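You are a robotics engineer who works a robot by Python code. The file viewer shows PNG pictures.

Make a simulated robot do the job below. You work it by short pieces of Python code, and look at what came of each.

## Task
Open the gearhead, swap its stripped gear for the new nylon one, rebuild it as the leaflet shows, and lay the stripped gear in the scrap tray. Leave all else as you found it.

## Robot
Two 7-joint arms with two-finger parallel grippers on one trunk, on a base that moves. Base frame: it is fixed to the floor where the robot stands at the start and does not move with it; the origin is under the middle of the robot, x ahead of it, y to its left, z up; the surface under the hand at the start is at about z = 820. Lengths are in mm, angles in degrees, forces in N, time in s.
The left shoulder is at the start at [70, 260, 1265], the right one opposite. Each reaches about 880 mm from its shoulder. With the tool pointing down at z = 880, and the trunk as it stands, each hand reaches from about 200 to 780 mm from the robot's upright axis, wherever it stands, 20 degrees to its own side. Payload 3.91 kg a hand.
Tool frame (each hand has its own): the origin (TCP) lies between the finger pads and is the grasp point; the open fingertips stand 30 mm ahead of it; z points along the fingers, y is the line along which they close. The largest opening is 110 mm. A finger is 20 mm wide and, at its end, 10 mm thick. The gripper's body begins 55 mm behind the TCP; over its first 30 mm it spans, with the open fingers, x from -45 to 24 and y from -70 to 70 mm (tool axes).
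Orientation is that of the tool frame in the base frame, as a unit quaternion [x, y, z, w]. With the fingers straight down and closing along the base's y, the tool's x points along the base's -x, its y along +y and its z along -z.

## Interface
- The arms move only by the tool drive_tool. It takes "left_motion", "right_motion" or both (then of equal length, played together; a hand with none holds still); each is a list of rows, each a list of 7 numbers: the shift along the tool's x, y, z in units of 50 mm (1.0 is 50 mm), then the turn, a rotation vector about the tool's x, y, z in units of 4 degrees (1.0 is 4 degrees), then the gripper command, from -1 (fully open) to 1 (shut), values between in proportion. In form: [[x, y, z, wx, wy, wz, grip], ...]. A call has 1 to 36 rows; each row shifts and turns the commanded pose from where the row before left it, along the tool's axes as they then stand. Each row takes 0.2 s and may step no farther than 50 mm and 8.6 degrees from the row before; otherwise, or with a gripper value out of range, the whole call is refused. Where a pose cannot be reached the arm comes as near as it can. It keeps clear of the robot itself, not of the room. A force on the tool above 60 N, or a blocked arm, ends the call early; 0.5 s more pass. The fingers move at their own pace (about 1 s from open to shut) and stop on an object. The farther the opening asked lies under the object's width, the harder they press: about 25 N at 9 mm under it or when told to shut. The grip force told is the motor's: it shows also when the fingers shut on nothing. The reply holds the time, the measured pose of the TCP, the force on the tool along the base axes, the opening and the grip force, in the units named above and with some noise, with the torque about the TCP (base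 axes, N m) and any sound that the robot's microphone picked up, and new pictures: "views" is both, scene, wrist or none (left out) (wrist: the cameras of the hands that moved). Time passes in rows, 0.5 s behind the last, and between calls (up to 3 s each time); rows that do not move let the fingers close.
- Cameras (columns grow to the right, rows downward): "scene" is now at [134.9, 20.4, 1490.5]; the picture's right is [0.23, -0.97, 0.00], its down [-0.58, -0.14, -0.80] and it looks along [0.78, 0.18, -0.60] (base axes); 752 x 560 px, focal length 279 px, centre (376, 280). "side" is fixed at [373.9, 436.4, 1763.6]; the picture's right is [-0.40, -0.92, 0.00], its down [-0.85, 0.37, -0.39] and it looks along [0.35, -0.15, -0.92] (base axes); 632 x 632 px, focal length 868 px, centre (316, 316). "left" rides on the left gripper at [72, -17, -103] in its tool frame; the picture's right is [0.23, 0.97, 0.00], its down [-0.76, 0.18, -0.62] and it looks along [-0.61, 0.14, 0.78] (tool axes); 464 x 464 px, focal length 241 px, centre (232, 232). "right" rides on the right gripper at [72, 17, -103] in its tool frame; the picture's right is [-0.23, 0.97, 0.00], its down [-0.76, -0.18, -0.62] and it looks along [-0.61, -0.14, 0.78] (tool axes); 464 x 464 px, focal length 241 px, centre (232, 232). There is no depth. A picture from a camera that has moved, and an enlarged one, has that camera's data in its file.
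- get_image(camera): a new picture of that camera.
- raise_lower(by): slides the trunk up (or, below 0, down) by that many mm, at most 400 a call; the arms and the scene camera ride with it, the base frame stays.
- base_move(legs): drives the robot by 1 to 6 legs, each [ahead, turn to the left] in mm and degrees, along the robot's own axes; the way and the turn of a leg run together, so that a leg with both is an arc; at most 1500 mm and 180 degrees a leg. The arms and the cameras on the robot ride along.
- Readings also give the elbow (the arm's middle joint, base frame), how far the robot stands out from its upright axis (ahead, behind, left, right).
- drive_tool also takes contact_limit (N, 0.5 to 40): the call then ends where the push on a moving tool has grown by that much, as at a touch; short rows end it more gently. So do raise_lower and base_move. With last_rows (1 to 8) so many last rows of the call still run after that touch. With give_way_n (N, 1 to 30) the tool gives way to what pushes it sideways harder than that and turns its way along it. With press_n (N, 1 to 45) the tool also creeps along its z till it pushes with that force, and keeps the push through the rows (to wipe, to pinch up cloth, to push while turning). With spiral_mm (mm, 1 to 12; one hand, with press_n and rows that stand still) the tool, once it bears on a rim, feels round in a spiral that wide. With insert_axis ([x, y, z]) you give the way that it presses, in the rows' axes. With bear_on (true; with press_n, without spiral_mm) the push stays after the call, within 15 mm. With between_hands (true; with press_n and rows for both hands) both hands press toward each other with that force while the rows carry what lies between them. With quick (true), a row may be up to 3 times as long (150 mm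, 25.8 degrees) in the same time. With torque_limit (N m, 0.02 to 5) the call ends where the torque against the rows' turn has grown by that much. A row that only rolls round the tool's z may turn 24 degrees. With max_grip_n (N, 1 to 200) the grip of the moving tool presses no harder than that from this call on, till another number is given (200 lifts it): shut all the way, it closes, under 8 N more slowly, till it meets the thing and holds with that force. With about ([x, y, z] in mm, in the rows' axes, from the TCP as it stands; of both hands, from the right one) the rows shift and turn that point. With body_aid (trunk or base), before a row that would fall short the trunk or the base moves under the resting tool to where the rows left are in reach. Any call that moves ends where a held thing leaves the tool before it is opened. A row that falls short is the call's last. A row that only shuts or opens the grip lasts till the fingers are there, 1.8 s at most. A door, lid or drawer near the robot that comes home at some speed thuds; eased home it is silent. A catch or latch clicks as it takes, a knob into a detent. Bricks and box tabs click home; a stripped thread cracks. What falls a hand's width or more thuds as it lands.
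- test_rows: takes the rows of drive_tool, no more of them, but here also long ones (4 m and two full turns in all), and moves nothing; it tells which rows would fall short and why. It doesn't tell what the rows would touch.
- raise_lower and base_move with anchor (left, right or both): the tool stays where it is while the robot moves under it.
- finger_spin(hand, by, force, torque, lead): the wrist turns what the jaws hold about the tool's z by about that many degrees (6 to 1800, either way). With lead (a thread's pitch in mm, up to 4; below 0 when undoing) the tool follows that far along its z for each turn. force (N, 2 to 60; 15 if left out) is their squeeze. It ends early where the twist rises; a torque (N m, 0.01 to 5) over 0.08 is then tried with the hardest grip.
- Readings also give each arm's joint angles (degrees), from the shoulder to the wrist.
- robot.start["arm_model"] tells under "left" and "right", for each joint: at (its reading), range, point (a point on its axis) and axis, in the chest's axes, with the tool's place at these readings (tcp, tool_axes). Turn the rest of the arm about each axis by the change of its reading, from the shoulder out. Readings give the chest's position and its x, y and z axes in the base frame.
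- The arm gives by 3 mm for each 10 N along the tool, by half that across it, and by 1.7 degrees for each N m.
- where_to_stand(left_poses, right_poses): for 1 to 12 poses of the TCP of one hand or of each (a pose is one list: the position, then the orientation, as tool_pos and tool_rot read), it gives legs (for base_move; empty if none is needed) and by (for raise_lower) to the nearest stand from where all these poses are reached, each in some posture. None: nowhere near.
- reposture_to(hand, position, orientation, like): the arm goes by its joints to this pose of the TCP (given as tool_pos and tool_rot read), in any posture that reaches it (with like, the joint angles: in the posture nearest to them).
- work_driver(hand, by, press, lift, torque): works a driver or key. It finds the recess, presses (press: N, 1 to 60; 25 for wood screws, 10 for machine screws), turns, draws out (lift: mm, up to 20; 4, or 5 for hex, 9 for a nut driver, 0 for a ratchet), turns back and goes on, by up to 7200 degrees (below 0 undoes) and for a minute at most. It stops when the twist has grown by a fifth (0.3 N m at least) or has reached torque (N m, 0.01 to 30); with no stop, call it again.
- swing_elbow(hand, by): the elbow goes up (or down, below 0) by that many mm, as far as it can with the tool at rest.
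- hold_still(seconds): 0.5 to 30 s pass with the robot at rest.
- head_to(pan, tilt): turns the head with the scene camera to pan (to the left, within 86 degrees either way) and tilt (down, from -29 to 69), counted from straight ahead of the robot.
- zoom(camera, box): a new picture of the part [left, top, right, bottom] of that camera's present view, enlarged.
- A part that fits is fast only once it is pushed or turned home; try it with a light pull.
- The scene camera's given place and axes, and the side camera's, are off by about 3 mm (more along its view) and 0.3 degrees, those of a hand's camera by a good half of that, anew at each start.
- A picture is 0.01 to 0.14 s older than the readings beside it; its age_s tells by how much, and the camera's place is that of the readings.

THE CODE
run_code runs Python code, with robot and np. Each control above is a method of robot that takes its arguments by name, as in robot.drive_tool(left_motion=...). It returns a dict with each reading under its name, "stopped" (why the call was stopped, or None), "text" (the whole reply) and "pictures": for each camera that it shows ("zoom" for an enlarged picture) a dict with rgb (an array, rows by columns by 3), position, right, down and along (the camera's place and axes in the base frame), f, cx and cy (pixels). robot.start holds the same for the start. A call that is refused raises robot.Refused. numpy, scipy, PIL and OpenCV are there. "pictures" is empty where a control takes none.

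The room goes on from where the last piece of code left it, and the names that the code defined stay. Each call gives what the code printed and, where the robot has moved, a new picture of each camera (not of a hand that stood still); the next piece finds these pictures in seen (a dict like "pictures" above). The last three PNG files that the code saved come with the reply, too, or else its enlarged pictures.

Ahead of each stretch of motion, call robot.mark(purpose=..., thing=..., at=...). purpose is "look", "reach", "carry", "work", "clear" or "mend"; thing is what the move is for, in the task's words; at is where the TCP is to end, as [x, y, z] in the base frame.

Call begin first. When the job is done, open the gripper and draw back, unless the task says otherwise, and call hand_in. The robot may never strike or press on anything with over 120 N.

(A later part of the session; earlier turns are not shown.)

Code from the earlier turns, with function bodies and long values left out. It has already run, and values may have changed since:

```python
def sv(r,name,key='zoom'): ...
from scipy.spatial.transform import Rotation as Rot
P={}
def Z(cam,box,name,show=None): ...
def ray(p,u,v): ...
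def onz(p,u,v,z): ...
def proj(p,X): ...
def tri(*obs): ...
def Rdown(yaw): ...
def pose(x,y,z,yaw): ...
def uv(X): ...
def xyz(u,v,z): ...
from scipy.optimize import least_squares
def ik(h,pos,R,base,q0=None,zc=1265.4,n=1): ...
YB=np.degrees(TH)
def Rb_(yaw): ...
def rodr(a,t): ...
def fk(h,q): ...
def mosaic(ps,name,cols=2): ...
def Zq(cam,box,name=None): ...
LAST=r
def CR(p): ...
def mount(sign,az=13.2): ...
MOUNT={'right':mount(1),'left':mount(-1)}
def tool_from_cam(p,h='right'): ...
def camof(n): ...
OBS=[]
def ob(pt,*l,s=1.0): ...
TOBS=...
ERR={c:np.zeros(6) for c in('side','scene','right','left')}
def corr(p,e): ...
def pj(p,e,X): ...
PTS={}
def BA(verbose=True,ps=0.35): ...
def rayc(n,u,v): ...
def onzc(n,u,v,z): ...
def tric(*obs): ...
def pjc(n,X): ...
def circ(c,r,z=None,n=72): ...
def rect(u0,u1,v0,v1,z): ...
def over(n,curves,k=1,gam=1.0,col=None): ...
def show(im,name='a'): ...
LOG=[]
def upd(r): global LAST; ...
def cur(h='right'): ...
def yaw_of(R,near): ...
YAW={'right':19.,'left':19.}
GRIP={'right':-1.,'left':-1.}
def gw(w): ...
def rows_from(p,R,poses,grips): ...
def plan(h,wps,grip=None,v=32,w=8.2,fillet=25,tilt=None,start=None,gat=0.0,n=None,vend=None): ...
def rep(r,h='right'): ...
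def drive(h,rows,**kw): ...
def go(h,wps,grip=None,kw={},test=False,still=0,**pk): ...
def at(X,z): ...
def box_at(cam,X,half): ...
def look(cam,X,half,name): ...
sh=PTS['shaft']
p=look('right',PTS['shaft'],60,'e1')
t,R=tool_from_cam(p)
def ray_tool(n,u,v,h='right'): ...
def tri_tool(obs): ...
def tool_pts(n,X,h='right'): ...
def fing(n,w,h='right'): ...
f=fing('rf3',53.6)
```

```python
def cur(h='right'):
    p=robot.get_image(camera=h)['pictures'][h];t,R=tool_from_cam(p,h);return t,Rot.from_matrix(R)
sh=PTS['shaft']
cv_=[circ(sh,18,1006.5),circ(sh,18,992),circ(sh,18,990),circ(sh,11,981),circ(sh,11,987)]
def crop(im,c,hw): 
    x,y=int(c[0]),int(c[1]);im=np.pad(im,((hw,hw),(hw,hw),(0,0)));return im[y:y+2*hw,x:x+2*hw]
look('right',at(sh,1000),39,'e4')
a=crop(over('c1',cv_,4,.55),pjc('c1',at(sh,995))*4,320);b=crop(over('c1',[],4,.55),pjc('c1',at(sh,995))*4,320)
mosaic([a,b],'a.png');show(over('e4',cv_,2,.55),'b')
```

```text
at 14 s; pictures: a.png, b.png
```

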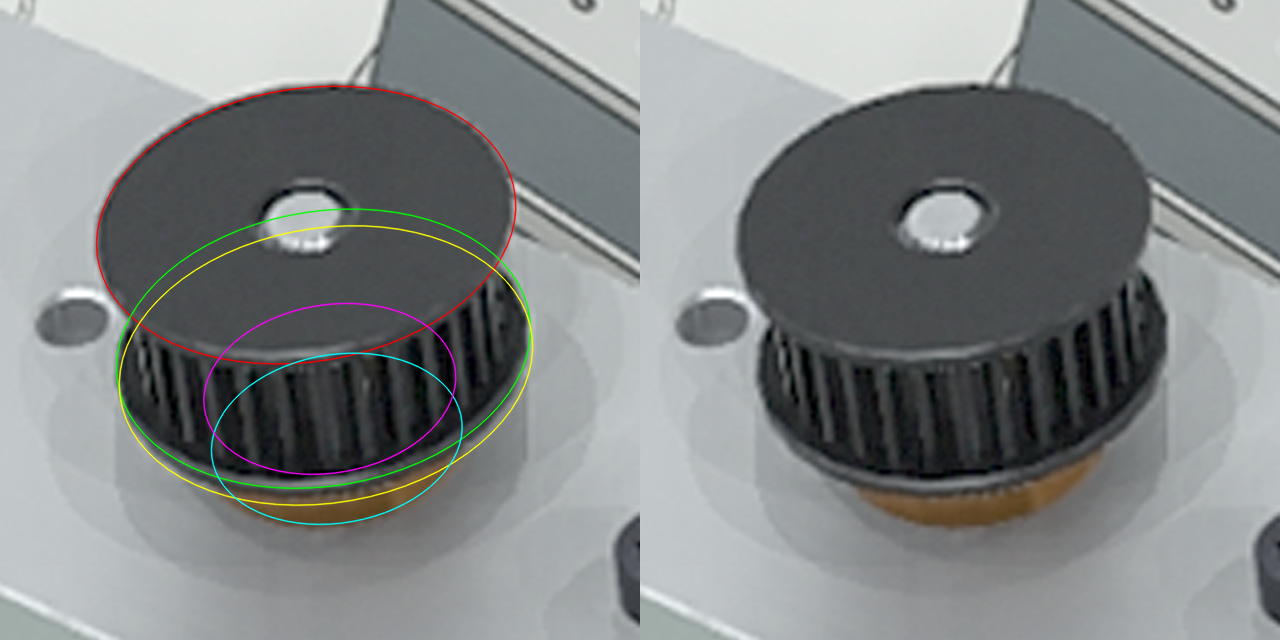

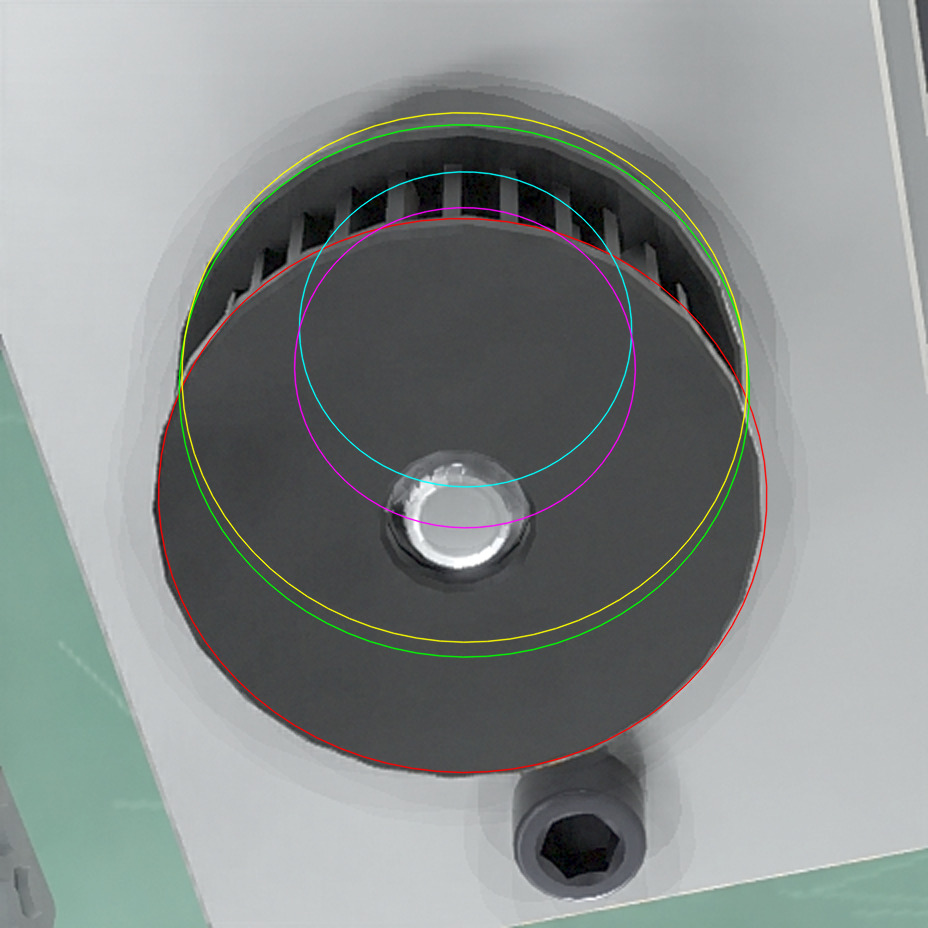

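```python
def grip(h,g,n=1,**kw):
    r=drive(h,[[0,0,0,0,0,0,g]]*n,**kw);rep(r,h);return r
go('right',[(at(sh,1020.5),-90)],v=14)
grip('right',1.0)
p=look('right',at(sh,1000),50,'e5');show(over('e5',[circ(sh,18,1007),circ(sh,18,991)]+fing('e5',LAST['right_width']),2,.6))
```

```text
[15.1] right pos [ 631.83  267.62 1018.91] uv [ 518.68  449.22 1018.91] yaw -89.93 tilt [-0.04 -0.06] F [0.2, -0.5, -0.3] M [0.0, -0.01, -0.01] w 53.6 gf 0.1 q [ 107.    3. -107.  118.  -68.    8.  -47.]
   >> None ["right joints allow a turn about the tool's z of: [220.0, -130.0]"]
[16.0] right pos [ 631.17  268.16 1020.64] uv [ 517.88  449.53 1020.64] yaw -89.81 tilt [-0.14 -0.17] F [1.4, -0.1, 0.4] M [-0.01, -0.12, 0.0] w 35.2 gf 25.0 q [ 107.    3. -107.  118.  -68.    8.  -47.]
   >> None ["right joints allow a turn about the tool's z of: [220.0, -130.0]"]
at 16 s; pictures: scene, right, side, a.png
```

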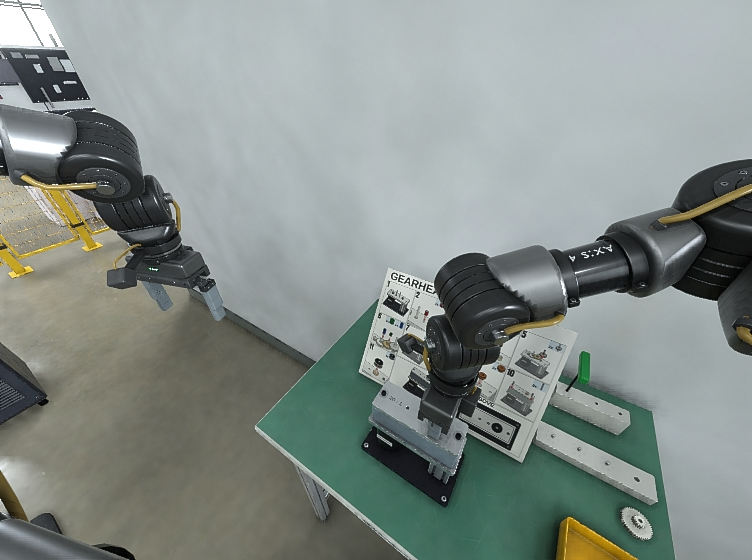

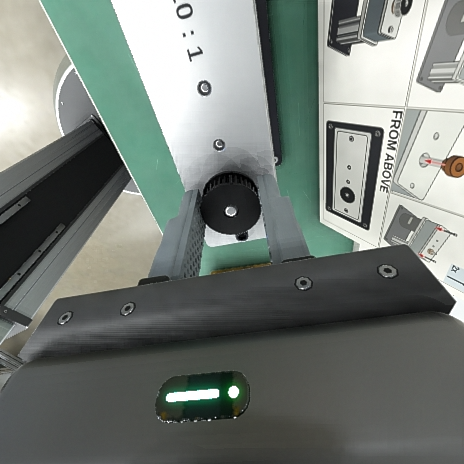

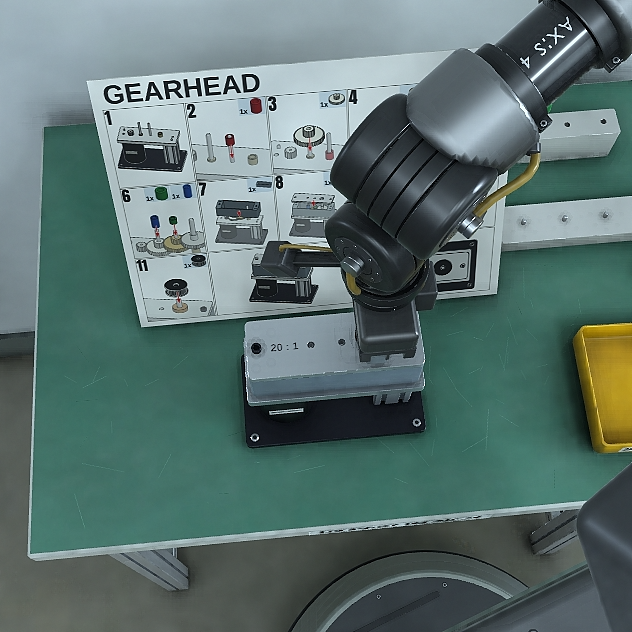

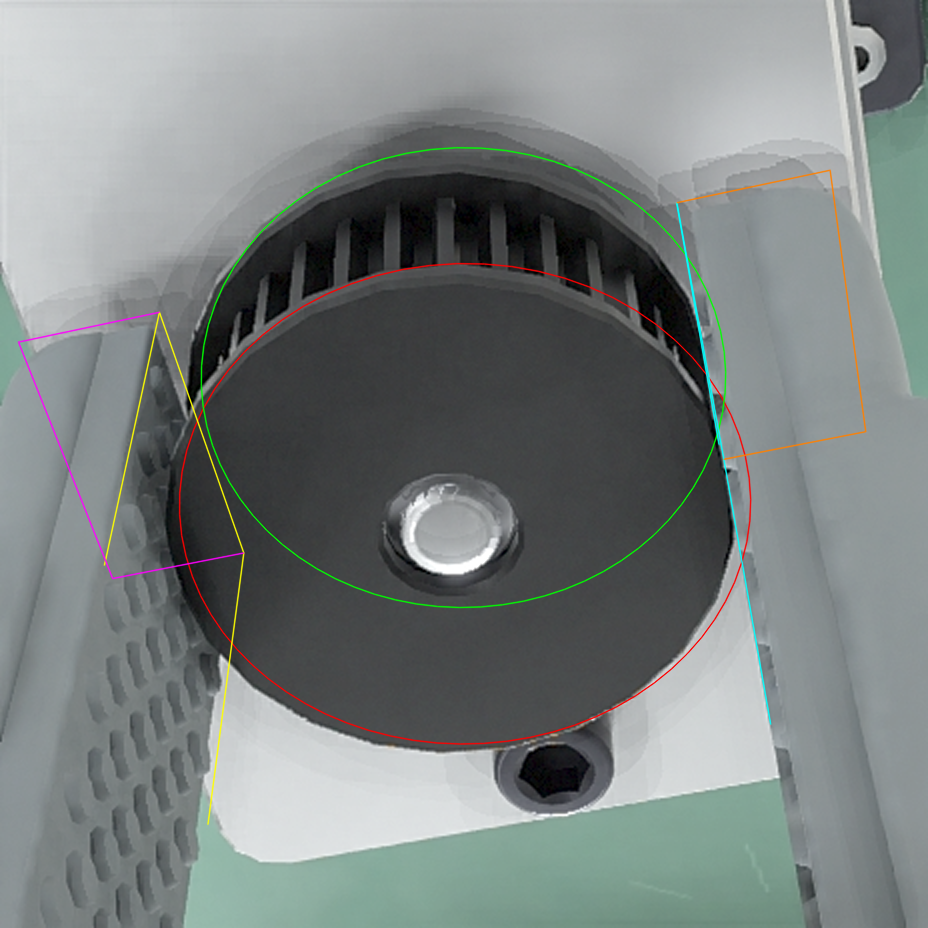

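```python
for l in LOG[-3:]: print(l['clock'],l['right_tool_pos'],l['right_tool_rot'],l['right_joint angles'],l['chest position'],l['robot x, y, heading'],l['chest axes'])
def fkw(l,h='right'):
    a,R,_=fk(h,l[h+'_joint angles']);C=np.array(l['chest axes']).T;return C@a+l['chest position']
for l in LOG[-3:]: print(fkw(l))
print(tool_from_cam(P['e5'])[0],P['e5']['age_s'])
look('right',PTS['pin1'],60,'e6');look('right',PTS['pin2'],39,'e7');look('right',PTS['scrR'],39,'e8')
mosaic([over('e6',[PTS['pin1'],PTS['pin2']]),over('e7',[PTS['pin2']]),over('e8',[PTS['scrR'],PTS['shaft']],gam=.6)],'a.png',3)
```

```text
13.6 [634.4, 267.0, 1055.0] [0.809, 0.587, 0.0, 0.0] [111.6, 3.8, -104.4, 118.3, -68.6, 13.0, -46.5] [236.7, 290.8, 1265.6] [234.2, 290.6, 1.2] [[0.9998, 0.0211, 0.0001], [-0.0211, 0.9998, -0.0003], [-0.0001, 0.0003, 1.0]]
15.1 [632.3, 268.3, 1020.7] [0.809, 0.588, -0.001, 0.0] [107.4, 2.7, -107.0, 117.8, -67.9, 8.1, -46.9] [235.3, 289.4, 1265.3] [234.2, 290.6, 1.2] [[0.9998, 0.0211, -0.0002], [-0.0211, 0.9998, -0.0001], [0.0002, 0.0001, 1.0]]
16.0 [631.8, 268.5, 1020.7] [0.809, 0.588, 0.0, 0.001] [107.4, 2.6, -107.0, 118.0, -68.0, 7.9, -46.6] [235.4, 289.5, 1265.3] [234.3, 290.6, 1.2] [[0.9998, 0.0211, -0.0003], [-0.0211, 0.9998, -0.0002], [0.0003, 0.0002, 1.0]]
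[ 635.3   267.64 1056.92]
[ 632.03  266.86 1020.89]
[ 631.47  266.73 1020.56]
[ 631.17  268.16 1020.64] 0.043
at 16 s; pictures: a.png
```

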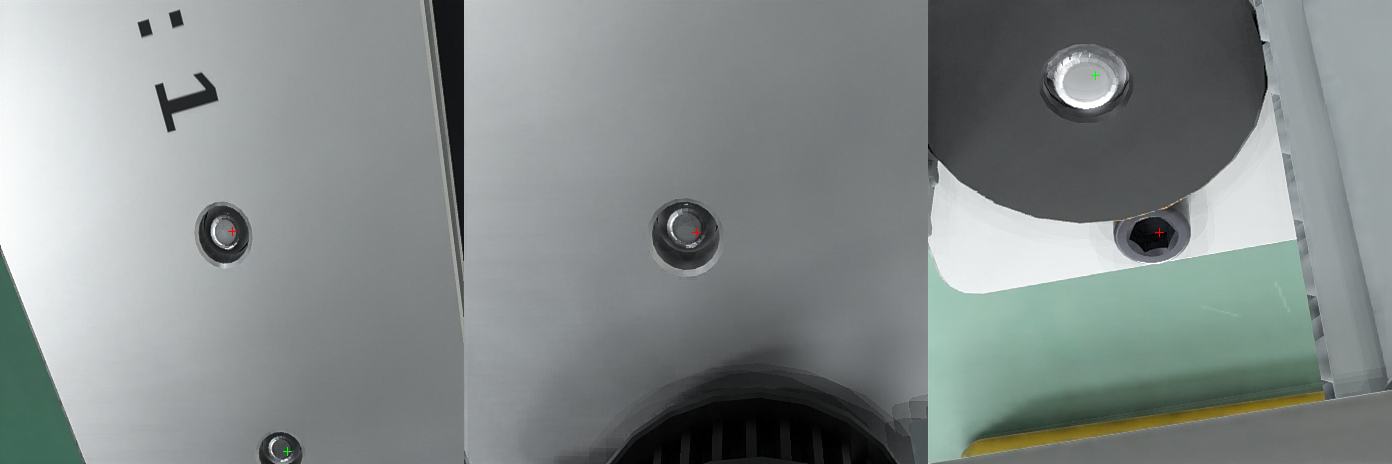

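```python
ob('pin1',('e6',223.5,234));ob('pin2',('e6',280,452),('e7',686-464,237));ob('scrR',('e8',1151-928,236));ob('shaft',('e8',1087-928,82),s=2)
FOBS=[('rf1',288,63,-1,1,109.7),('rf3',207,41,-1,1,53.6),('rf1',362,200,-1,-1,109.7),('rf3',264,188,-1,-1,53.6),('rf2',89,80,1,1,109.7),('rf4',102,80,1,1,53.6)]
DP={};GT=np.array([22.8,-63.8,25.2,46.,9.6,.7,29.7]);CONS=[]
ALIAS={}
def pk(n):
    c=camof(n)
    if c=='side': return None
    n=ALIAS.get(n,n);return (c,)+tuple(np.round(P[n]['position'],1))
for n in('r4','r5','rb1','rb2'): ALIAS[n]='r2'
ALIAS['d4']='d1'
def pose_c(n,E=None,D=None):
    p=P[n];e=(E or ERR)[camof(n)];d=(DP if D is None else D).get(pk(n),np.zeros(6))
    R=Rot.from_rotvec(np.radians(d[3:])).as_matrix()@CR(p);o=np.array(p['position'])+d[:3]
    return o+R@e[:3],R@Rot.from_rotvec(np.radians(e[3:])).as_matrix(),o,R
def tool_c(n,E=None,D=None):
    _,_,o,R=pose_c(n,E,D);mp,mR=MOUNT[camof(n)];Rt=R@mR.T;return o-Rt@mp,Rt
def pjc(n,X,E=None,D=None):
    p=P[n];o,R,_,_=pose_c(n,E,D);c=(np.asarray(X,float)-o)@R
    return np.stack([p['cx']+p['f']*c[...,0]/c[...,2],p['cy']+p['f']*c[...,1]/c[...,2]],-1)
def rayc(n,u,v):
    p=P[n];o,R,_,_=pose_c(n);d=R@np.array([(u-p['cx'])/p['f'],(v-p['cy'])/p['f'],1]);return o,d/np.linalg.norm(d)
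def ray_tool(n,u,v,h=None):
    o,d=rayc(n,u,v);t,R=tool_c(n);return R.T@(o-t),R.T@d
def tool_pts(n,X,h=None):
    t,R=tool_c(n);return np.atleast_2d(X)@R.T+t
def BA(verbose=True):
    global GT
    names=sorted({o[0] for o in OBS});cams=list(ERR)
    pics=sorted({pk(o[1]) for o in OBS}-{None})
    X0=[PTS[n] if n in PTS else tric(*[o[1:4] for o in OBS if o[0]==n])[0] for n in names]
    x0=np.r_[np.concatenate([ERR[c] for c in cams]),GT,np.concatenate([DP.get(k,np.zeros(6)) for k in pics]),np.concatenate(X0)]
    a=31+6*len(pics)
    def un(x): return {c:x[6*i:6*i+6] for i,c in enumerate(cams)},x[24:31],dict(zip(pics,x[31:a].reshape(-1,6))),dict(zip(names,x[a:].reshape(-1,3)))
    def f(x):
        E,g,D,X=un(x);r=[];C={}
        def pp(n,Y):
            if n not in C: C[n]=pose_c(n,E,D)
            o,R=C[n][:2];c=(Y-o)@R;p=P[n];return np.array([p['cx']+p['f']*c[0]/c[2],p['cy']+p['f']*c[1]/c[2]])
        for pt,n,u,v,s in OBS: r+=list((pp(n,X[pt])-[u,v])/s)
        for (sg,i),n,u,v,tn in TOBS:
            t,R=tool_c(tn,E,D);r+=list((pp(n,t+R@[g[0],sg*g[2+i],g[1]])-[u,v])/1.2)
        for n,u,v,sy,sx,w in FOBS:
            t,R=tool_c(n,E,D);r+=list((pp(n,t+R@[sx*g[4],sy*(w/2+g[5]),g[6]])-[u,v])/2)
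        r+=[(g[4]-9.7)/.5,(g[5]-.6)/.5,(g[6]-29.7)/.3]
        for c in cams:
            k=1 if c in('side','scene') else .7
            r+=list(E[c]/(k*np.array([2.5,2.5,4,.25,.25,.25])))
        for d in D.values(): r+=list(d/[.7,.7,.7,.07,.07,.07])
        for fn in CONS: r+=list(fn(X))
        return np.array(r)
    s=least_squares(f,x0,loss='soft_l1',f_scale=2,x_scale='jac',max_nfev=15);E,GT,D,X=un(s.x);ERR.update(E);PTS.update(X);DP.update(D)
    res=f(s.x);C=np.sqrt(np.diag(np.linalg.inv(s.jac.T@s.jac)));Es,_,_,Xs=un(C)
    if verbose:
        for c in cams: print(c,E[c],'+-',Es[c])
        print('tool',GT)
        for n in names: print(n,X[n],'uv',uv(X[n]),'+-',Xs[n])
        for k,d in D.items(): print('  d',k[0],np.array(k[1:]),d)
    for i,o in enumerate(OBS):
        if np.abs(res[2*i:2*i+2]).max()>1.8: print('  res',o[:2],res[2*i:2*i+2])
CONS.append(lambda X:[(X['pin1'][2]-X['pin2'][2])/.05,(X['scrL'][2]-X['scrR'][2])/.1,(X['hole1'][2]-X['hole2'][2])/.05,(X['hole1'][2]-X['keyhole'][2])/.05,(X['boltL'][2]-X['boltR'][2])/.05,(X['peg1'][2]-X['peg2'][2])/.05,(X['peg3'][2]-X['peg2'][2])/.05])
BA();print(tool_c('e5')[0],tool_c('e1')[0])
```

```text
side [-0.02  0.59 -1.37  0.06 -0.19 -0.07] +- [1.06 1.26 1.78 0.09 0.08 0.08]
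scene [-0.34  1.12 -0.6  -0.17  0.04  0.09] +- [0.84 1.05 1.35 0.1  0.08 0.08]
right [ 0.2  -2.04 -3.79  0.01  0.21 -0.12] +- [0.18 0.33 0.65 0.09 0.07 0.05]
left [-0.  0. -0.  0. -0. -0.] +- [1.75 1.75 2.8  0.17 0.17 0.17]
tool [ 23.05 -63.59  25.24  46.     9.6    0.74  29.69]
boltL [628.17 402.91 828.81] uv [473.52 576.81 828.81] +- [0.62 0.61 1.08]
boltR [572.48 231.3  828.81] uv [473.4  396.39 828.81] +- [0.59 0.54 1.07]
hole1 [829.5  -94.24 871.55] uv [818.2  165.85 871.55] +- [1.17 1.06 1.43]
hole2 [ 815.46 -137.12  871.55] uv [818.05 120.73 871.55] +- [1.17 1.15 1.43]
keyhole [848.16 -37.14 871.55] uv [818.37 225.92 871.55] +- [1.18 0.99 1.43]
newgear [ 623.92 -112.64  839.58] uv [628.28  85.02 839.58] +- [0.99 1.03 1.43]
peg1 [742.17   7.53 848.37] uv [703.77 235.76 848.37] +- [0.99 0.94 1.41]
peg2 [726.55 -39.82 848.37] uv [703.49 185.91 848.37] +- [1.01 0.95 1.41]
peg3 [711.15 -87.57 848.37] uv [703.55 135.74 848.37] +- [1.01 1.09 1.41]
pin1 [650.24 324.62 980.86] uv [518.63 509.13 980.86] +- [0.44 0.46 0.85]
pin2 [640.98 296.05 980.86] uv [518.63 479.09 980.86] +- [0.44 0.44 0.85]
scrL [666.38 374.71 986.94] uv [518.56 561.75 986.94] +- [0.5  0.51 0.81]
scrR [620.05 231.73 986.95] uv [518.52 411.45 986.95] +- [0.44 0.46 0.8 ]
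shaft [ 631.71  267.36 1006.94] uv [ 518.64  448.94 1006.94] +- [0.43 0.44 0.79]
shafthole [ 695.35 -135.42  841.18] uv [703.25  85.35 841.18] +- [1.15 1.12 1.49]
  d right [ 383.2   45.  1219.1] [0.08 0.7  0.12 0.03 0.01 0.02]
  d right [ 617.9  344.5 1219. ] [-0.31 -0.05  0.27  0.02 -0.   -0.04]
  d right [ 669.   331.8 1123.6] [ 0.55 -0.43 -0.44 -0.02 -0.02  0.01]
  d right [ 672.   331.  1159.1] [-0.17 -0.2   0.07 -0.01  0.01  0.04]
  d scene [ 134.9   20.4 1490.5] [-0.17 -0.21 -0.07 -0.01 -0.   -0.  ]
  d scene [ 369.5  313.7 1490.5] [ 0.1   0.23  0.01  0.01  0.02 -0.  ]
  res ('pin2', 'e6') [0.58 2.29]
[ 631.76  267.69 1020.21] [ 633.58  267.38 1056.23]
at 16 s; pictures: none, as the robot has not moved
```

```python
EST={'right':(np.array([632.05,267.6,1020.2]),Rb_(-89.95)),'left':(np.array([665.,755.8,1142.7]),Rdown(1.15))}
def meas(h='right'):
    p=robot.get_image(camera=h)['pictures'][h];t,R=tool_from_cam(p,h)
    Rm=Rot.concatenate([Rot.from_matrix(R),Rot.from_quat(LAST[h+'_tool_rot'])]).mean([.6,.4])
    return (t+np.array(LAST[h+'_tool_pos']))/2,Rm
def cur(h='right'): return EST[h]
def integ(h,rows):
    p,R=EST[h]
    for r in rows: p=p+R.apply(np.array(r[:3])*50);R=R*Rot.from_rotvec(np.radians(np.array(r[3:6])*4))
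    EST[h]=(p,R)
def rep(r,h='right'):
    p,R=meas(h);y=yaw_of(R,YAW[h]);t=np.degrees((R*Rb_(y).inv()).as_rotvec());pe,Re=EST[h]
    print(f"[{r['clock']}] {h} meas uv {uv(p)} est uv {uv(pe)} diff {uv(p-pe)} yaw {y:.2f}/{yaw_of(Re,y):.2f} tilt {t[:2]} F(uv) {uv(r[h+'_force'])} M(uv) {uv(r[h+'_moment'])} w {r[h+'_width']} gf {r[h+'_grip_force']} q {np.round(r[h+'_joint angles'])}")
    known=('clock','left_','right_','trunk','robot x','stands','chest','head pan','right joints allow','left joints allow')
    ex=[l for l in r['text'].split('\n') if not l.startswith(known)]
    if r['stopped'] or ex: print('   >>',r['stopped'],ex)
def resync(h='right'): EST[h]=meas(h)
def drive(h,rows,**kw):
    for i in range(0,len(rows),36):
        r=upd(robot.drive_tool(**{h+'_motion':rows[i:i+36]},**kw))
        if r['stopped'] or any(k in kw for k in('press_n','give_way_n')): resync(h);break
        integ(h,rows[i:i+36])
    GRIP[h]=rows[-1][6];return r
def vert(h,dz,n,g=None,still=0,**kw):
    g=GRIP[h] if g is None else g;R=EST[h][1]
    rows=[[*map(float,R.inv().apply([0,0,dz/n])/50),0,0,0,g]]*n+[[0,0,0,0,0,0,g]]*still
    r=drive(h,rows,**kw);rep(r,h);return r
MEM={'pulley_on':EST['right']}
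robot.mark(purpose='work',thing='pulley',at=at(sh,1044).tolist())
vert('right',24,12,contact_limit=35)
look('right',at(sh,1010),60,'e9');show(over('e9',[circ(sh,18,1031),circ(sh,18,1015)],2,.6))
```

```text
[18.8] right meas uv [ 519.58  448.01 1045.1 ] est uv [ 518.89  449.27 1044.2 ] diff [ 0.69 -1.26  0.9 ] yaw -89.92/-89.95 tilt [-0.08  0.03] F(uv) [-0.39 -1.07 -0.9 ] M(uv) [-0.01  0.01  0.03] w 35.2 gf 24.8 q [ 110.    4. -105.  118.  -69.   11.  -46.]
   >> None ['heard: pop']
at 19 s; pictures: scene, right, side, a.png
```

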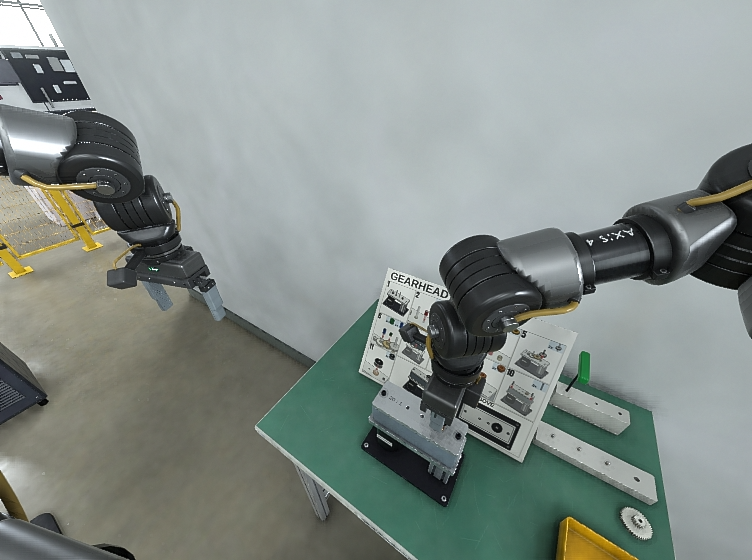

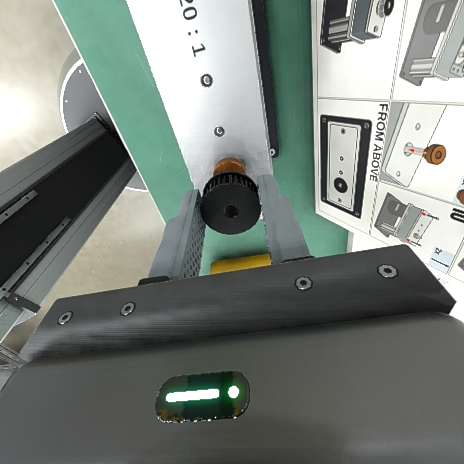

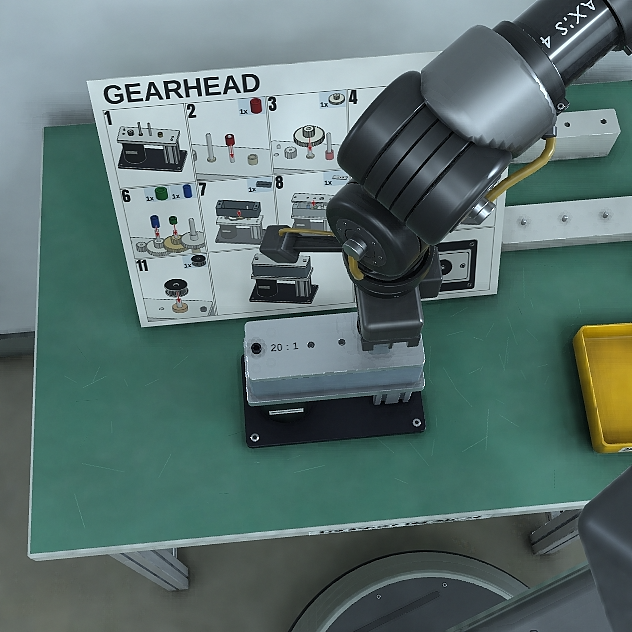

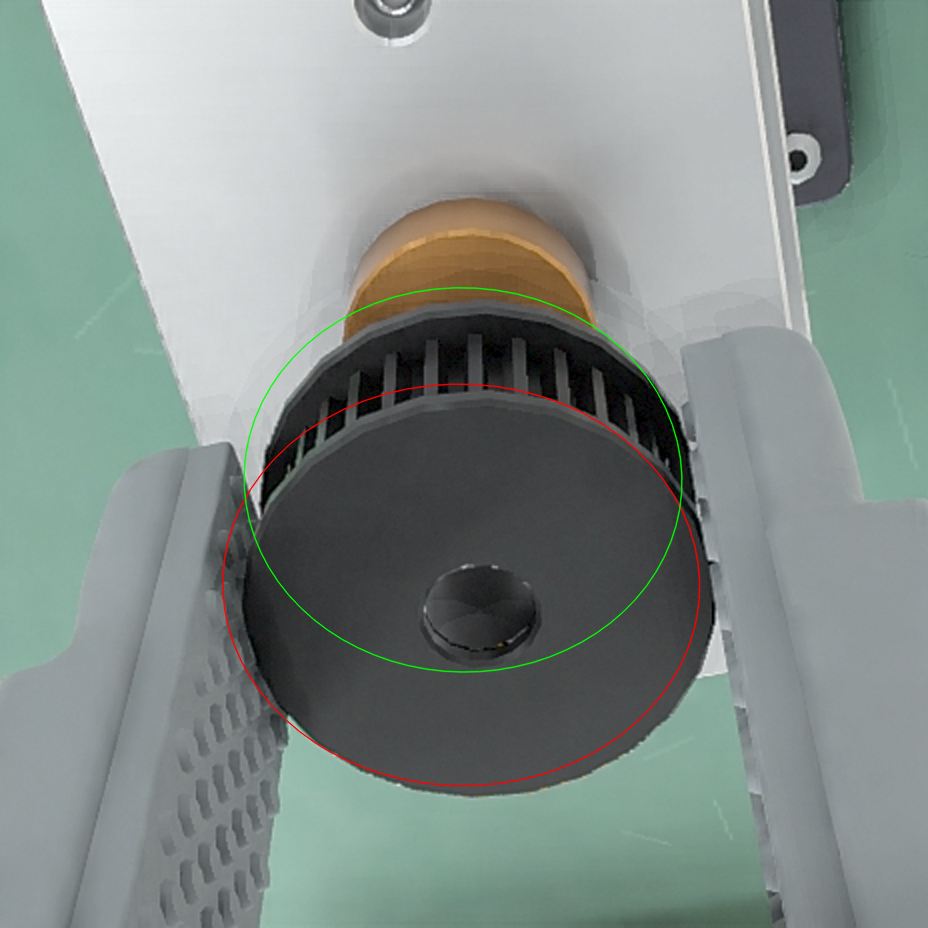

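```python
PARK={'pulley':xyz(622,200,851)}
robot.mark(purpose='carry',thing='pulley',at=PARK['pulley'].tolist())
wp=[(xyz(545,340,1045),-160),(xyz(622,200,935),-270),(xyz(622,200,857),-270)]
go('right',wp,test=True,fillet=50)
go('right',wp,fillet=50)
vert('right',-9,9,contact_limit=3)
look('right',xyz(622,200,830),60,'e10');show(over('e10',[],2,.6))
```

```text
26 every row is in reach
[24.4] right meas uv [620.91 199.03 856.31] est uv [622. 200. 857.] diff [-1.09 -0.97 -0.69] yaw -270.06/-270.00 tilt [-0.01 -0.07] F(uv) [ 0.12 -0.7  -1.3 ] M(uv) [-0.01  0.02  0.01] w 35.2 gf 25.3 q [  88.   43. -121.  117.  -61.  -16.   90.]
[26.7] right meas uv [621.08 199.18 849.61] est uv [621.08 199.18 849.61] diff [0. 0. 0.] yaw -270.13/-270.13 tilt [ 0.04 -0.11] F(uv) [0.83 0.37 0.4 ] M(uv) [ 0.   -0.01 -0.04] w 35.2 gf 24.5 q [  87.   43. -121.  117.  -61.  -16.   89.]
   >> stopped in row 9 (right hand): the force on the tool changed by as much as was asked; the commanded pose now lies on the row's line, as far along as the tool got ["stopped in row 9 (right hand): the force on the tool changed by as much as was asked; the commanded pose now lies on the row's line, as far along as the tool got"]
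at 27 s; pictures: scene, right, side, a.png
```

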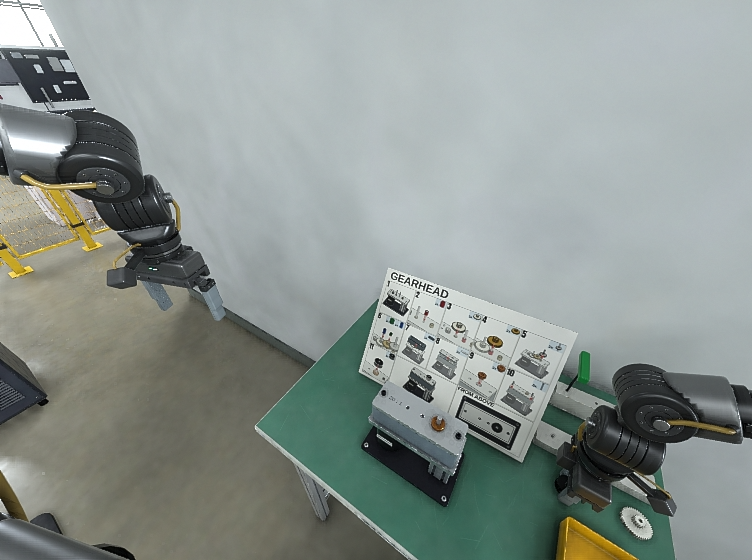

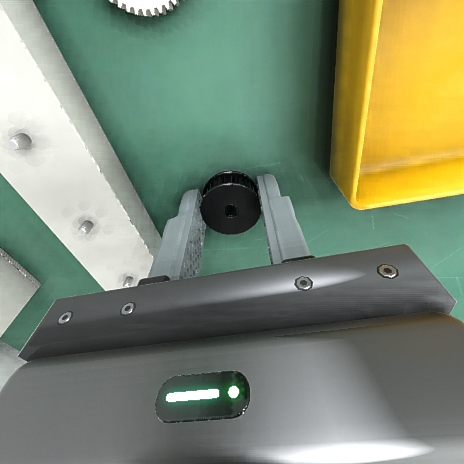

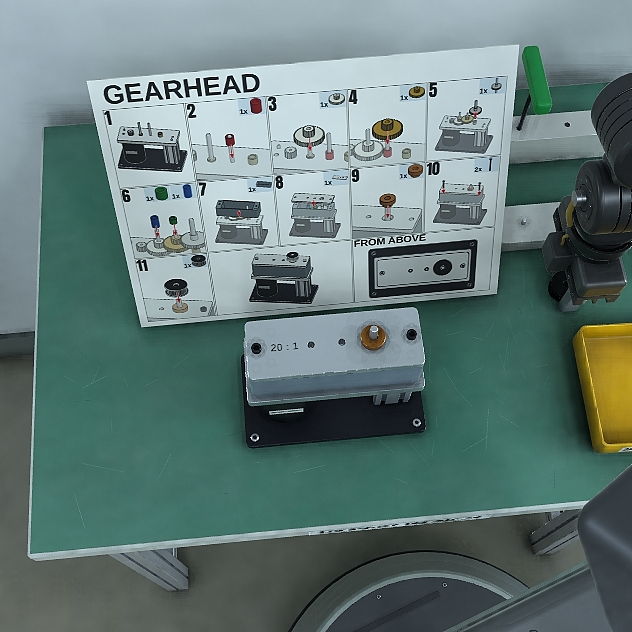

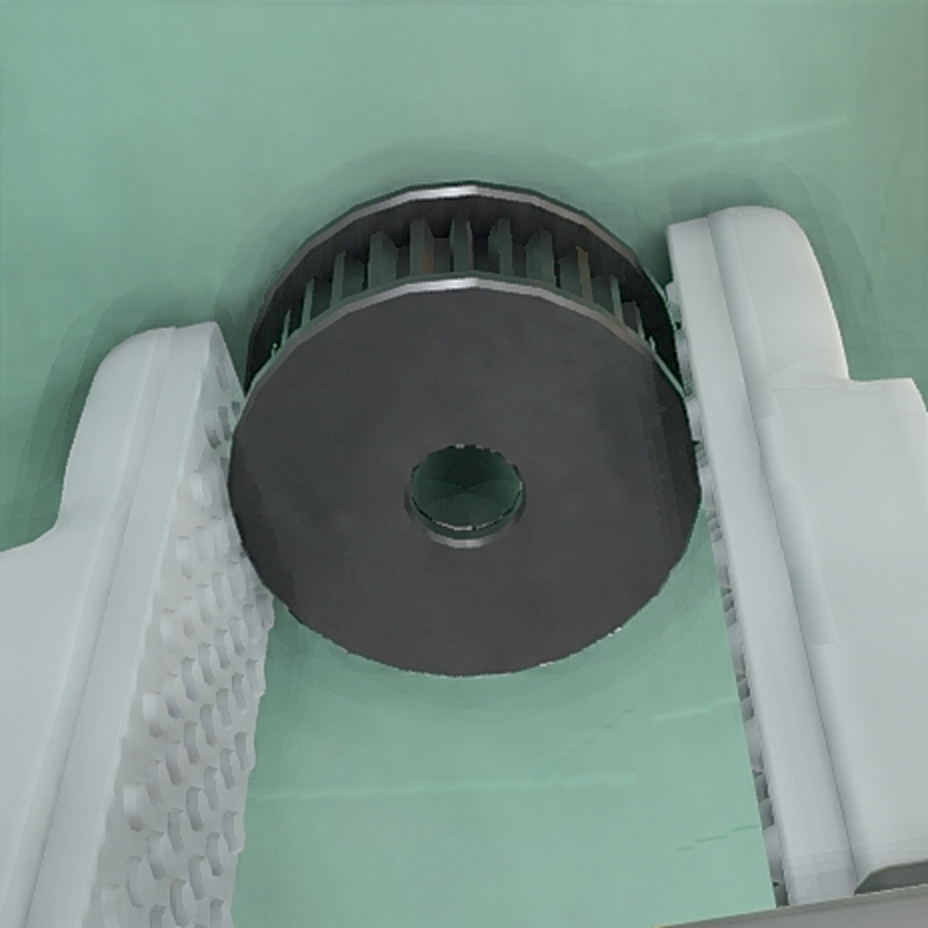

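```python
MEM['pulley_park']=EST['right']
for k in('peg1','peg2','peg3'): look('right',PTS[k],39,'f_'+k)
mosaic([over('f_'+k,[PTS[k],circ(PTS[k],2.5,841.2)]) for k in('peg1','peg2','peg3')],'a.png',3)
def boxc(c,du,dv,z0,z1,ang=0):
    R=Rot.from_euler('z',ang+YB,degrees=True)
    b=[R.apply([a*du/2,b_*dv/2,0])+at(c,0) for a,b_ in((-1,-1),(1,-1),(1,1),(-1,1),(-1,-1))];b=np.array(b)
    return [b+[0,0,z1],b+[0,0,z0]]
kh=PTS['keyhole']
cv_=boxc(kh,80,16,952,972)+[np.array([at(kh,871),at(kh,972)])]
show(over('s3',cv_,1.5),'b');show(over('d2',cv_,1.5),'c')
```

```text
at 27 s; pictures: a.png, b.png, c.png
```

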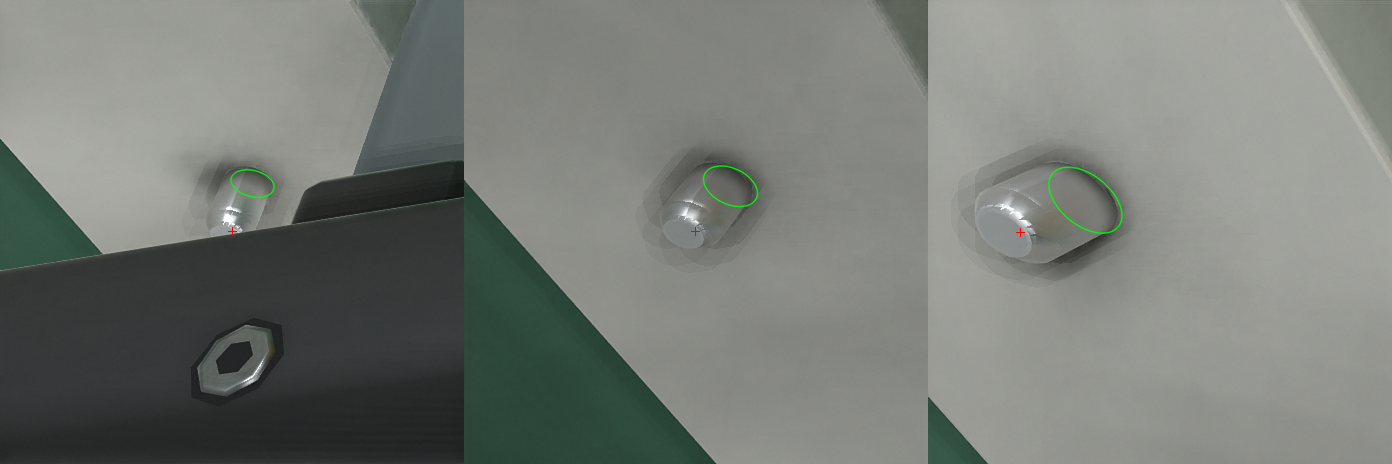

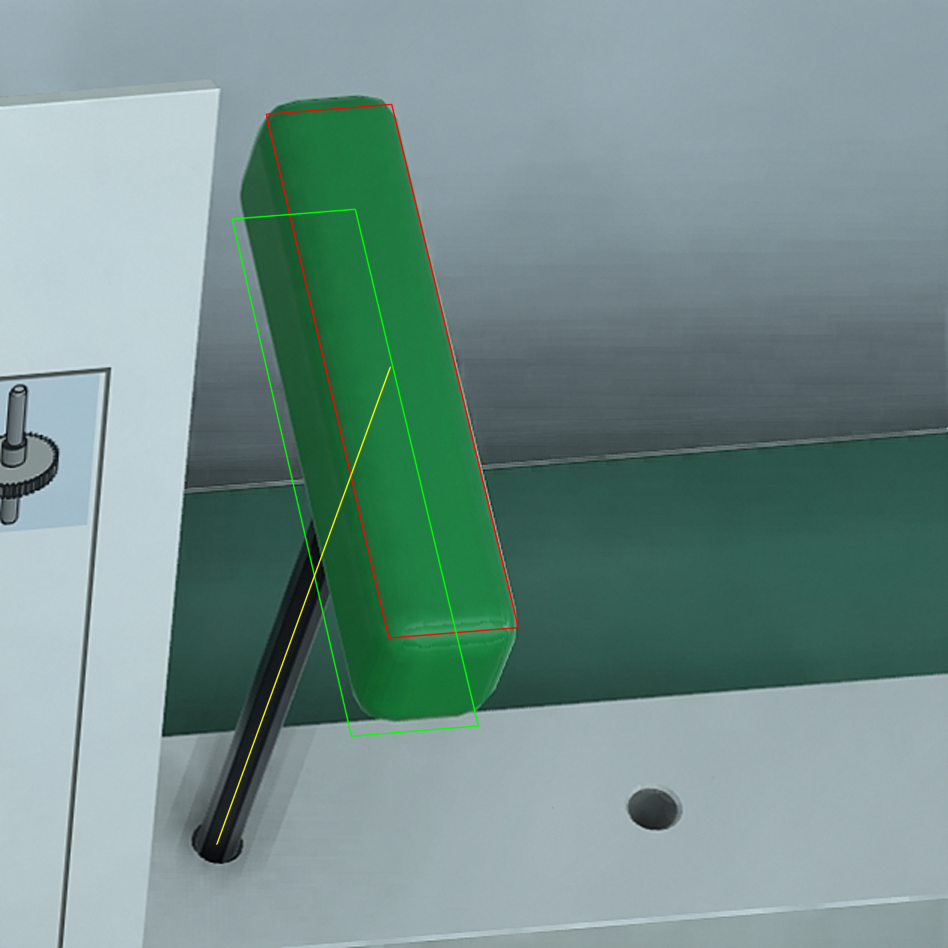

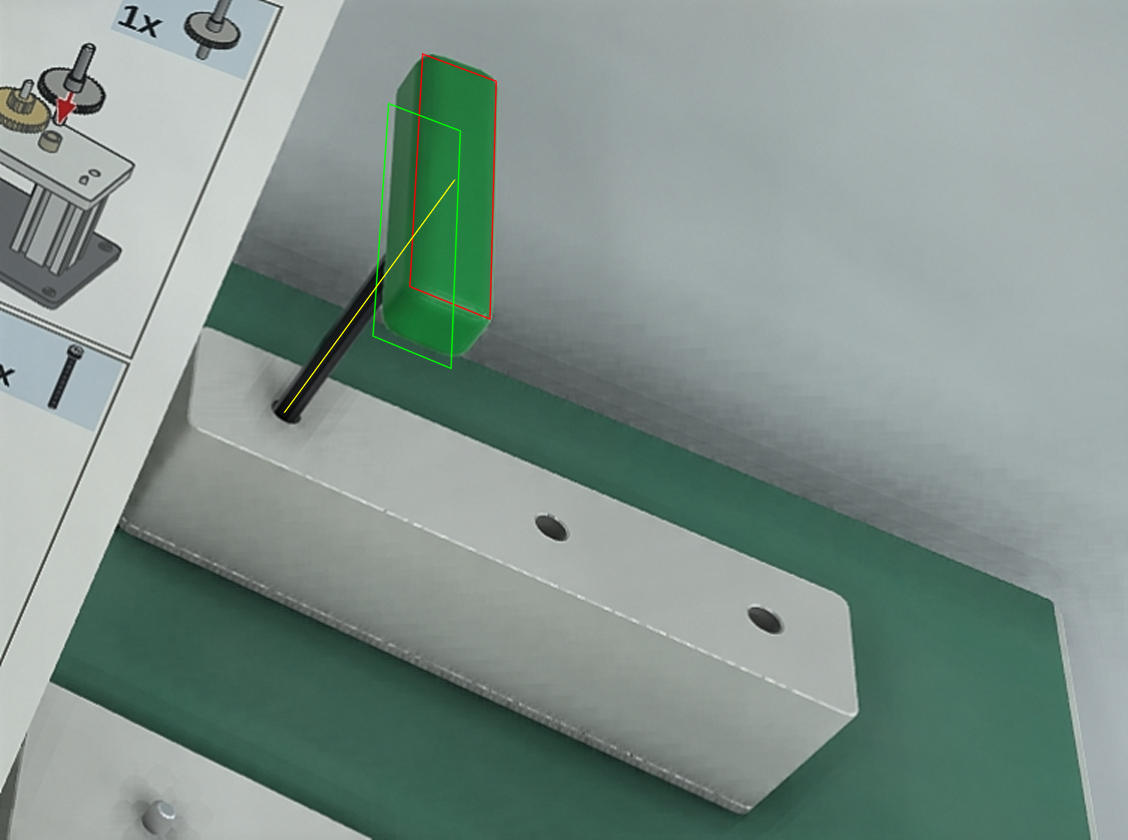

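```python
ob('peg2',('f_peg2',683.5-464,233));ob('peg3',('f_peg3',1004-928,232))
DCONS=[]
import inspect
_old=CONS
def zc(name,z,s): DCONS.append((name,z,s))
def BA(verbose=True):
    global GT
    names=sorted({o[0] for o in OBS});cams=list(ERR)
    pics=sorted({pk(o[1]) for o in OBS}-{None})
    X0=[PTS[n] if n in PTS else tric(*[o[1:4] for o in OBS if o[0]==n])[0] for n in names]
    x0=np.r_[np.concatenate([ERR[c] for c in cams]),GT,np.concatenate([DP.get(k,np.zeros(6)) for k in pics]),np.concatenate(X0)]
    a=31+6*len(pics)
    def un(x): return {c:x[6*i:6*i+6] for i,c in enumerate(cams)},x[24:31],dict(zip(pics,x[31:a].reshape(-1,6))),dict(zip(names,x[a:].reshape(-1,3)))
    def f(x):
        E,g,D,X=un(x);r=[];C={}
        def pp(n,Y):
            if n not in C: C[n]=pose_c(n,E,D)
            o,R=C[n][:2];c=(Y-o)@R;p=P[n];return np.array([p['cx']+p['f']*c[0]/c[2],p['cy']+p['f']*c[1]/c[2]])
        for pt,n,u,v,s in OBS: r+=list((pp(n,X[pt])-[u,v])/s)
        for (sg,i),n,u,v,tn in TOBS:
            t,R=tool_c(tn,E,D);r+=list((pp(n,t+R@[g[0],sg*g[2+i],g[1]])-[u,v])/1.2)
        for n,u,v,sy,sx,w in FOBS:
            t,R=tool_c(n,E,D);r+=list((pp(n,t+R@[sx*g[4],sy*(w/2+g[5]),g[6]])-[u,v])/2)
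        r+=[(g[4]-9.7)/.5,(g[5]-.6)/.5,(g[6]-29.7)/.3]
        for c in cams:
            k=1 if c in('side','scene') else .7
            r+=list(E[c]/(k*np.array([2.5,2.5,4,.25,.25,.25])))
        for d in D.values(): r+=list(d/[.7,.7,.7,.07,.07,.07])
        for fn in CONS: r+=list(fn(X))
        for n,t0,s in DCONS: r+=list((tool_c(n,E,D)[0]-t0)/s)
        return np.array(r)
    s=least_squares(f,x0,loss='soft_l1',f_scale=2,x_scale='jac',max_nfev=12);E,GT,D,X=un(s.x);ERR.update(E);PTS.update(X);DP.update(D)
    res=f(s.x);C=np.sqrt(np.diag(np.linalg.inv(s.jac.T@s.jac)));Es,_,_,Xs=un(C)
    if verbose:
        print('right',E['right'],'tool',GT)
        for n in names: print(n,'uv',uv(X[n]),'+-',Xs[n])
    for i,o in enumerate(OBS):
        if np.abs(res[2*i:2*i+2]).max()>1.8: print('  res',o[:2],res[2*i:2*i+2])
for n in('e1','e5','f_peg2'): DCONS.append((n,np.array(P[n]['read']['right_tool_pos']),np.array([.7,.7,.7])))
DCONS.append(('f_peg2',np.array([*tool_from_cam(P['f_peg2'])[0][:2],849.9]),np.array([50,50,.25])))
BA()
print(uv(tool_c('f_peg2')[0]))
X,e=tric(('s3',146,60),('b_scene',577.5,333));print('leaf TR',uv(X),e)
X,e=tric(('start_side',87,80),('start_scene',313.5,219));print('leaf TL',uv(X),e)
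print('leaf BR',uv(onzc('start_side',497,293,821)),uv(onzc('d3',59,201,821)))
print('bench back',uv(onzc('d2',703,402,820)),'wall',uv(onzc('b_scene',300,366,0)),uv(onzc('start_scene',600,520,0)))
look('right',xyz(565,205,855),80,'f_tray');print(uv(tric(('f_tray',232,232),('start_side',575,328))[0]));show(P['f_tray']['rgb'])
```

```text
right [ 0.21 -2.06 -3.74  0.01  0.21 -0.12] tool [ 23.02 -63.54  25.24  46.     9.59   0.72  29.69]
boltL uv [473.62 576.82 828.81] +- [0.5  0.51 0.88]
boltR uv [473.55 396.41 828.81] +- [0.43 0.42 0.88]
hole1 uv [818.46 165.96 871.55] +- [0.94 0.78 1.14]
hole2 uv [818.33 120.83 871.55] +- [0.95 0.85 1.14]
keyhole uv [818.6  226.04 871.55] +- [0.97 0.75 1.14]
newgear uv [628.54  85.08 839.58] +- [0.8  0.78 1.22]
peg1 uv [703.97 235.86 848.42] +- [0.77 0.62 0.83]
peg2 uv [703.8  185.99 848.42] +- [0.77 0.54 0.83]
peg3 uv [703.81 135.85 848.42] +- [0.7  0.64 0.83]
pin1 uv [518.74 509.17 980.85] +- [0.34 0.37 0.72]
pin2 uv [518.74 479.14 980.85] +- [0.33 0.35 0.72]
scrL uv [518.65 561.79 986.94] +- [0.4  0.43 0.67]
scrR uv [518.65 411.51 986.95] +- [0.33 0.36 0.66]
shaft uv [ 518.76  449.   1006.92] +- [0.33 0.35 0.68]
shafthole uv [703.53  85.42 841.19] +- [0.97 0.85 1.25]
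  res ('pin2', 'e6') [0.6  2.31]
[620.97 198.36 849.78]
leaf TR [ 769.48  281.93 1087.09] [0.34, 0.34]
leaf TL [ 769.9   701.66 1083.27] [1.1, 1.1]
leaf BR [623.96 278.12 821.  ] [623.89 278.19 821.  ]
bench back [913.    29.83 820.  ] wall [ 908.51 1393.55    0.  ] [ 879.77 -564.      0.  ]
[561.46 206.91 851.34]
at 27 s; pictures: a.png
```

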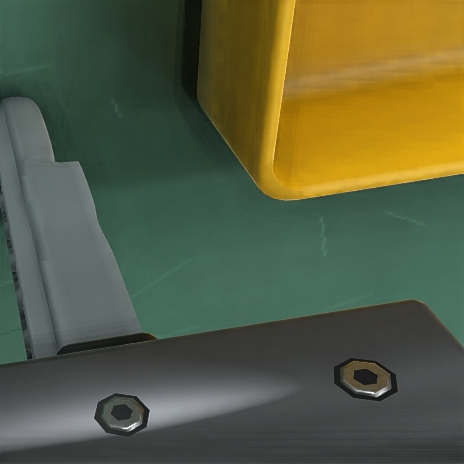

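```python
t_=tool_c('f_peg2')[0];EST['right']=(t_,EST['right'][1]);MEM['pulley_park']=EST['right']
robot.mark(purpose='clear',thing='pulley',at=xyz(621,198,900).tolist())
grip('right',gw(46))
kh=PTS['keyhole']
robot.mark(purpose='reach',thing='hex key',at=at(kh,962).tolist())
wp=[(at(t_,905),-270),(xyz(690,160,1000),-325),(xyz(790,165,1022),-360),(at(kh,1016),-360)]
go('right',wp,test=True,fillet=[25,50,25])
go('right',wp,fillet=[25,50,25])
look('right',at(kh,965),110,'k1');look('right',PTS['hole1'],39,'k2');look('right',PTS['hole2'],39,'k3')
mosaic([over('k1',boxc(kh,80,16,952,972)+[circ(kh,3.2)]),over('k2',[circ(PTS['hole1'],3.5)]),over('k3',[circ(PTS['hole2'],3.5)])],'a.png',3)
```

```text
[27.2] right meas uv [620.15 197.18 849.23] est uv [620.97 198.36 849.78] diff [-0.81 -1.18 -0.55] yaw -270.12/-270.13 tilt [ 0.03 -0.09] F(uv) [ 0.47 -0.79 -0.8 ] M(uv) [ 0.01  0.   -0.05] w 45.9 gf 0.1 q [  87.   43. -121.  117.  -61.  -16.   89.]
17 every row is in reach
[31.0] right meas uv [ 820.1   227.89 1013.87] est uv [ 818.6   226.04 1016.  ] diff [ 1.5   1.86 -2.13] yaw -359.90/-360.00 tilt [0.21 0.25] F(uv) [ 0.32 -0.    0.  ] M(uv) [-0.01 -0.   -0.03] w 46.0 gf 0.1 q [ 104.   32. -117.   76.  -74.   16.  152.]
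at 31 s; pictures: scene, right, side, a.png
```

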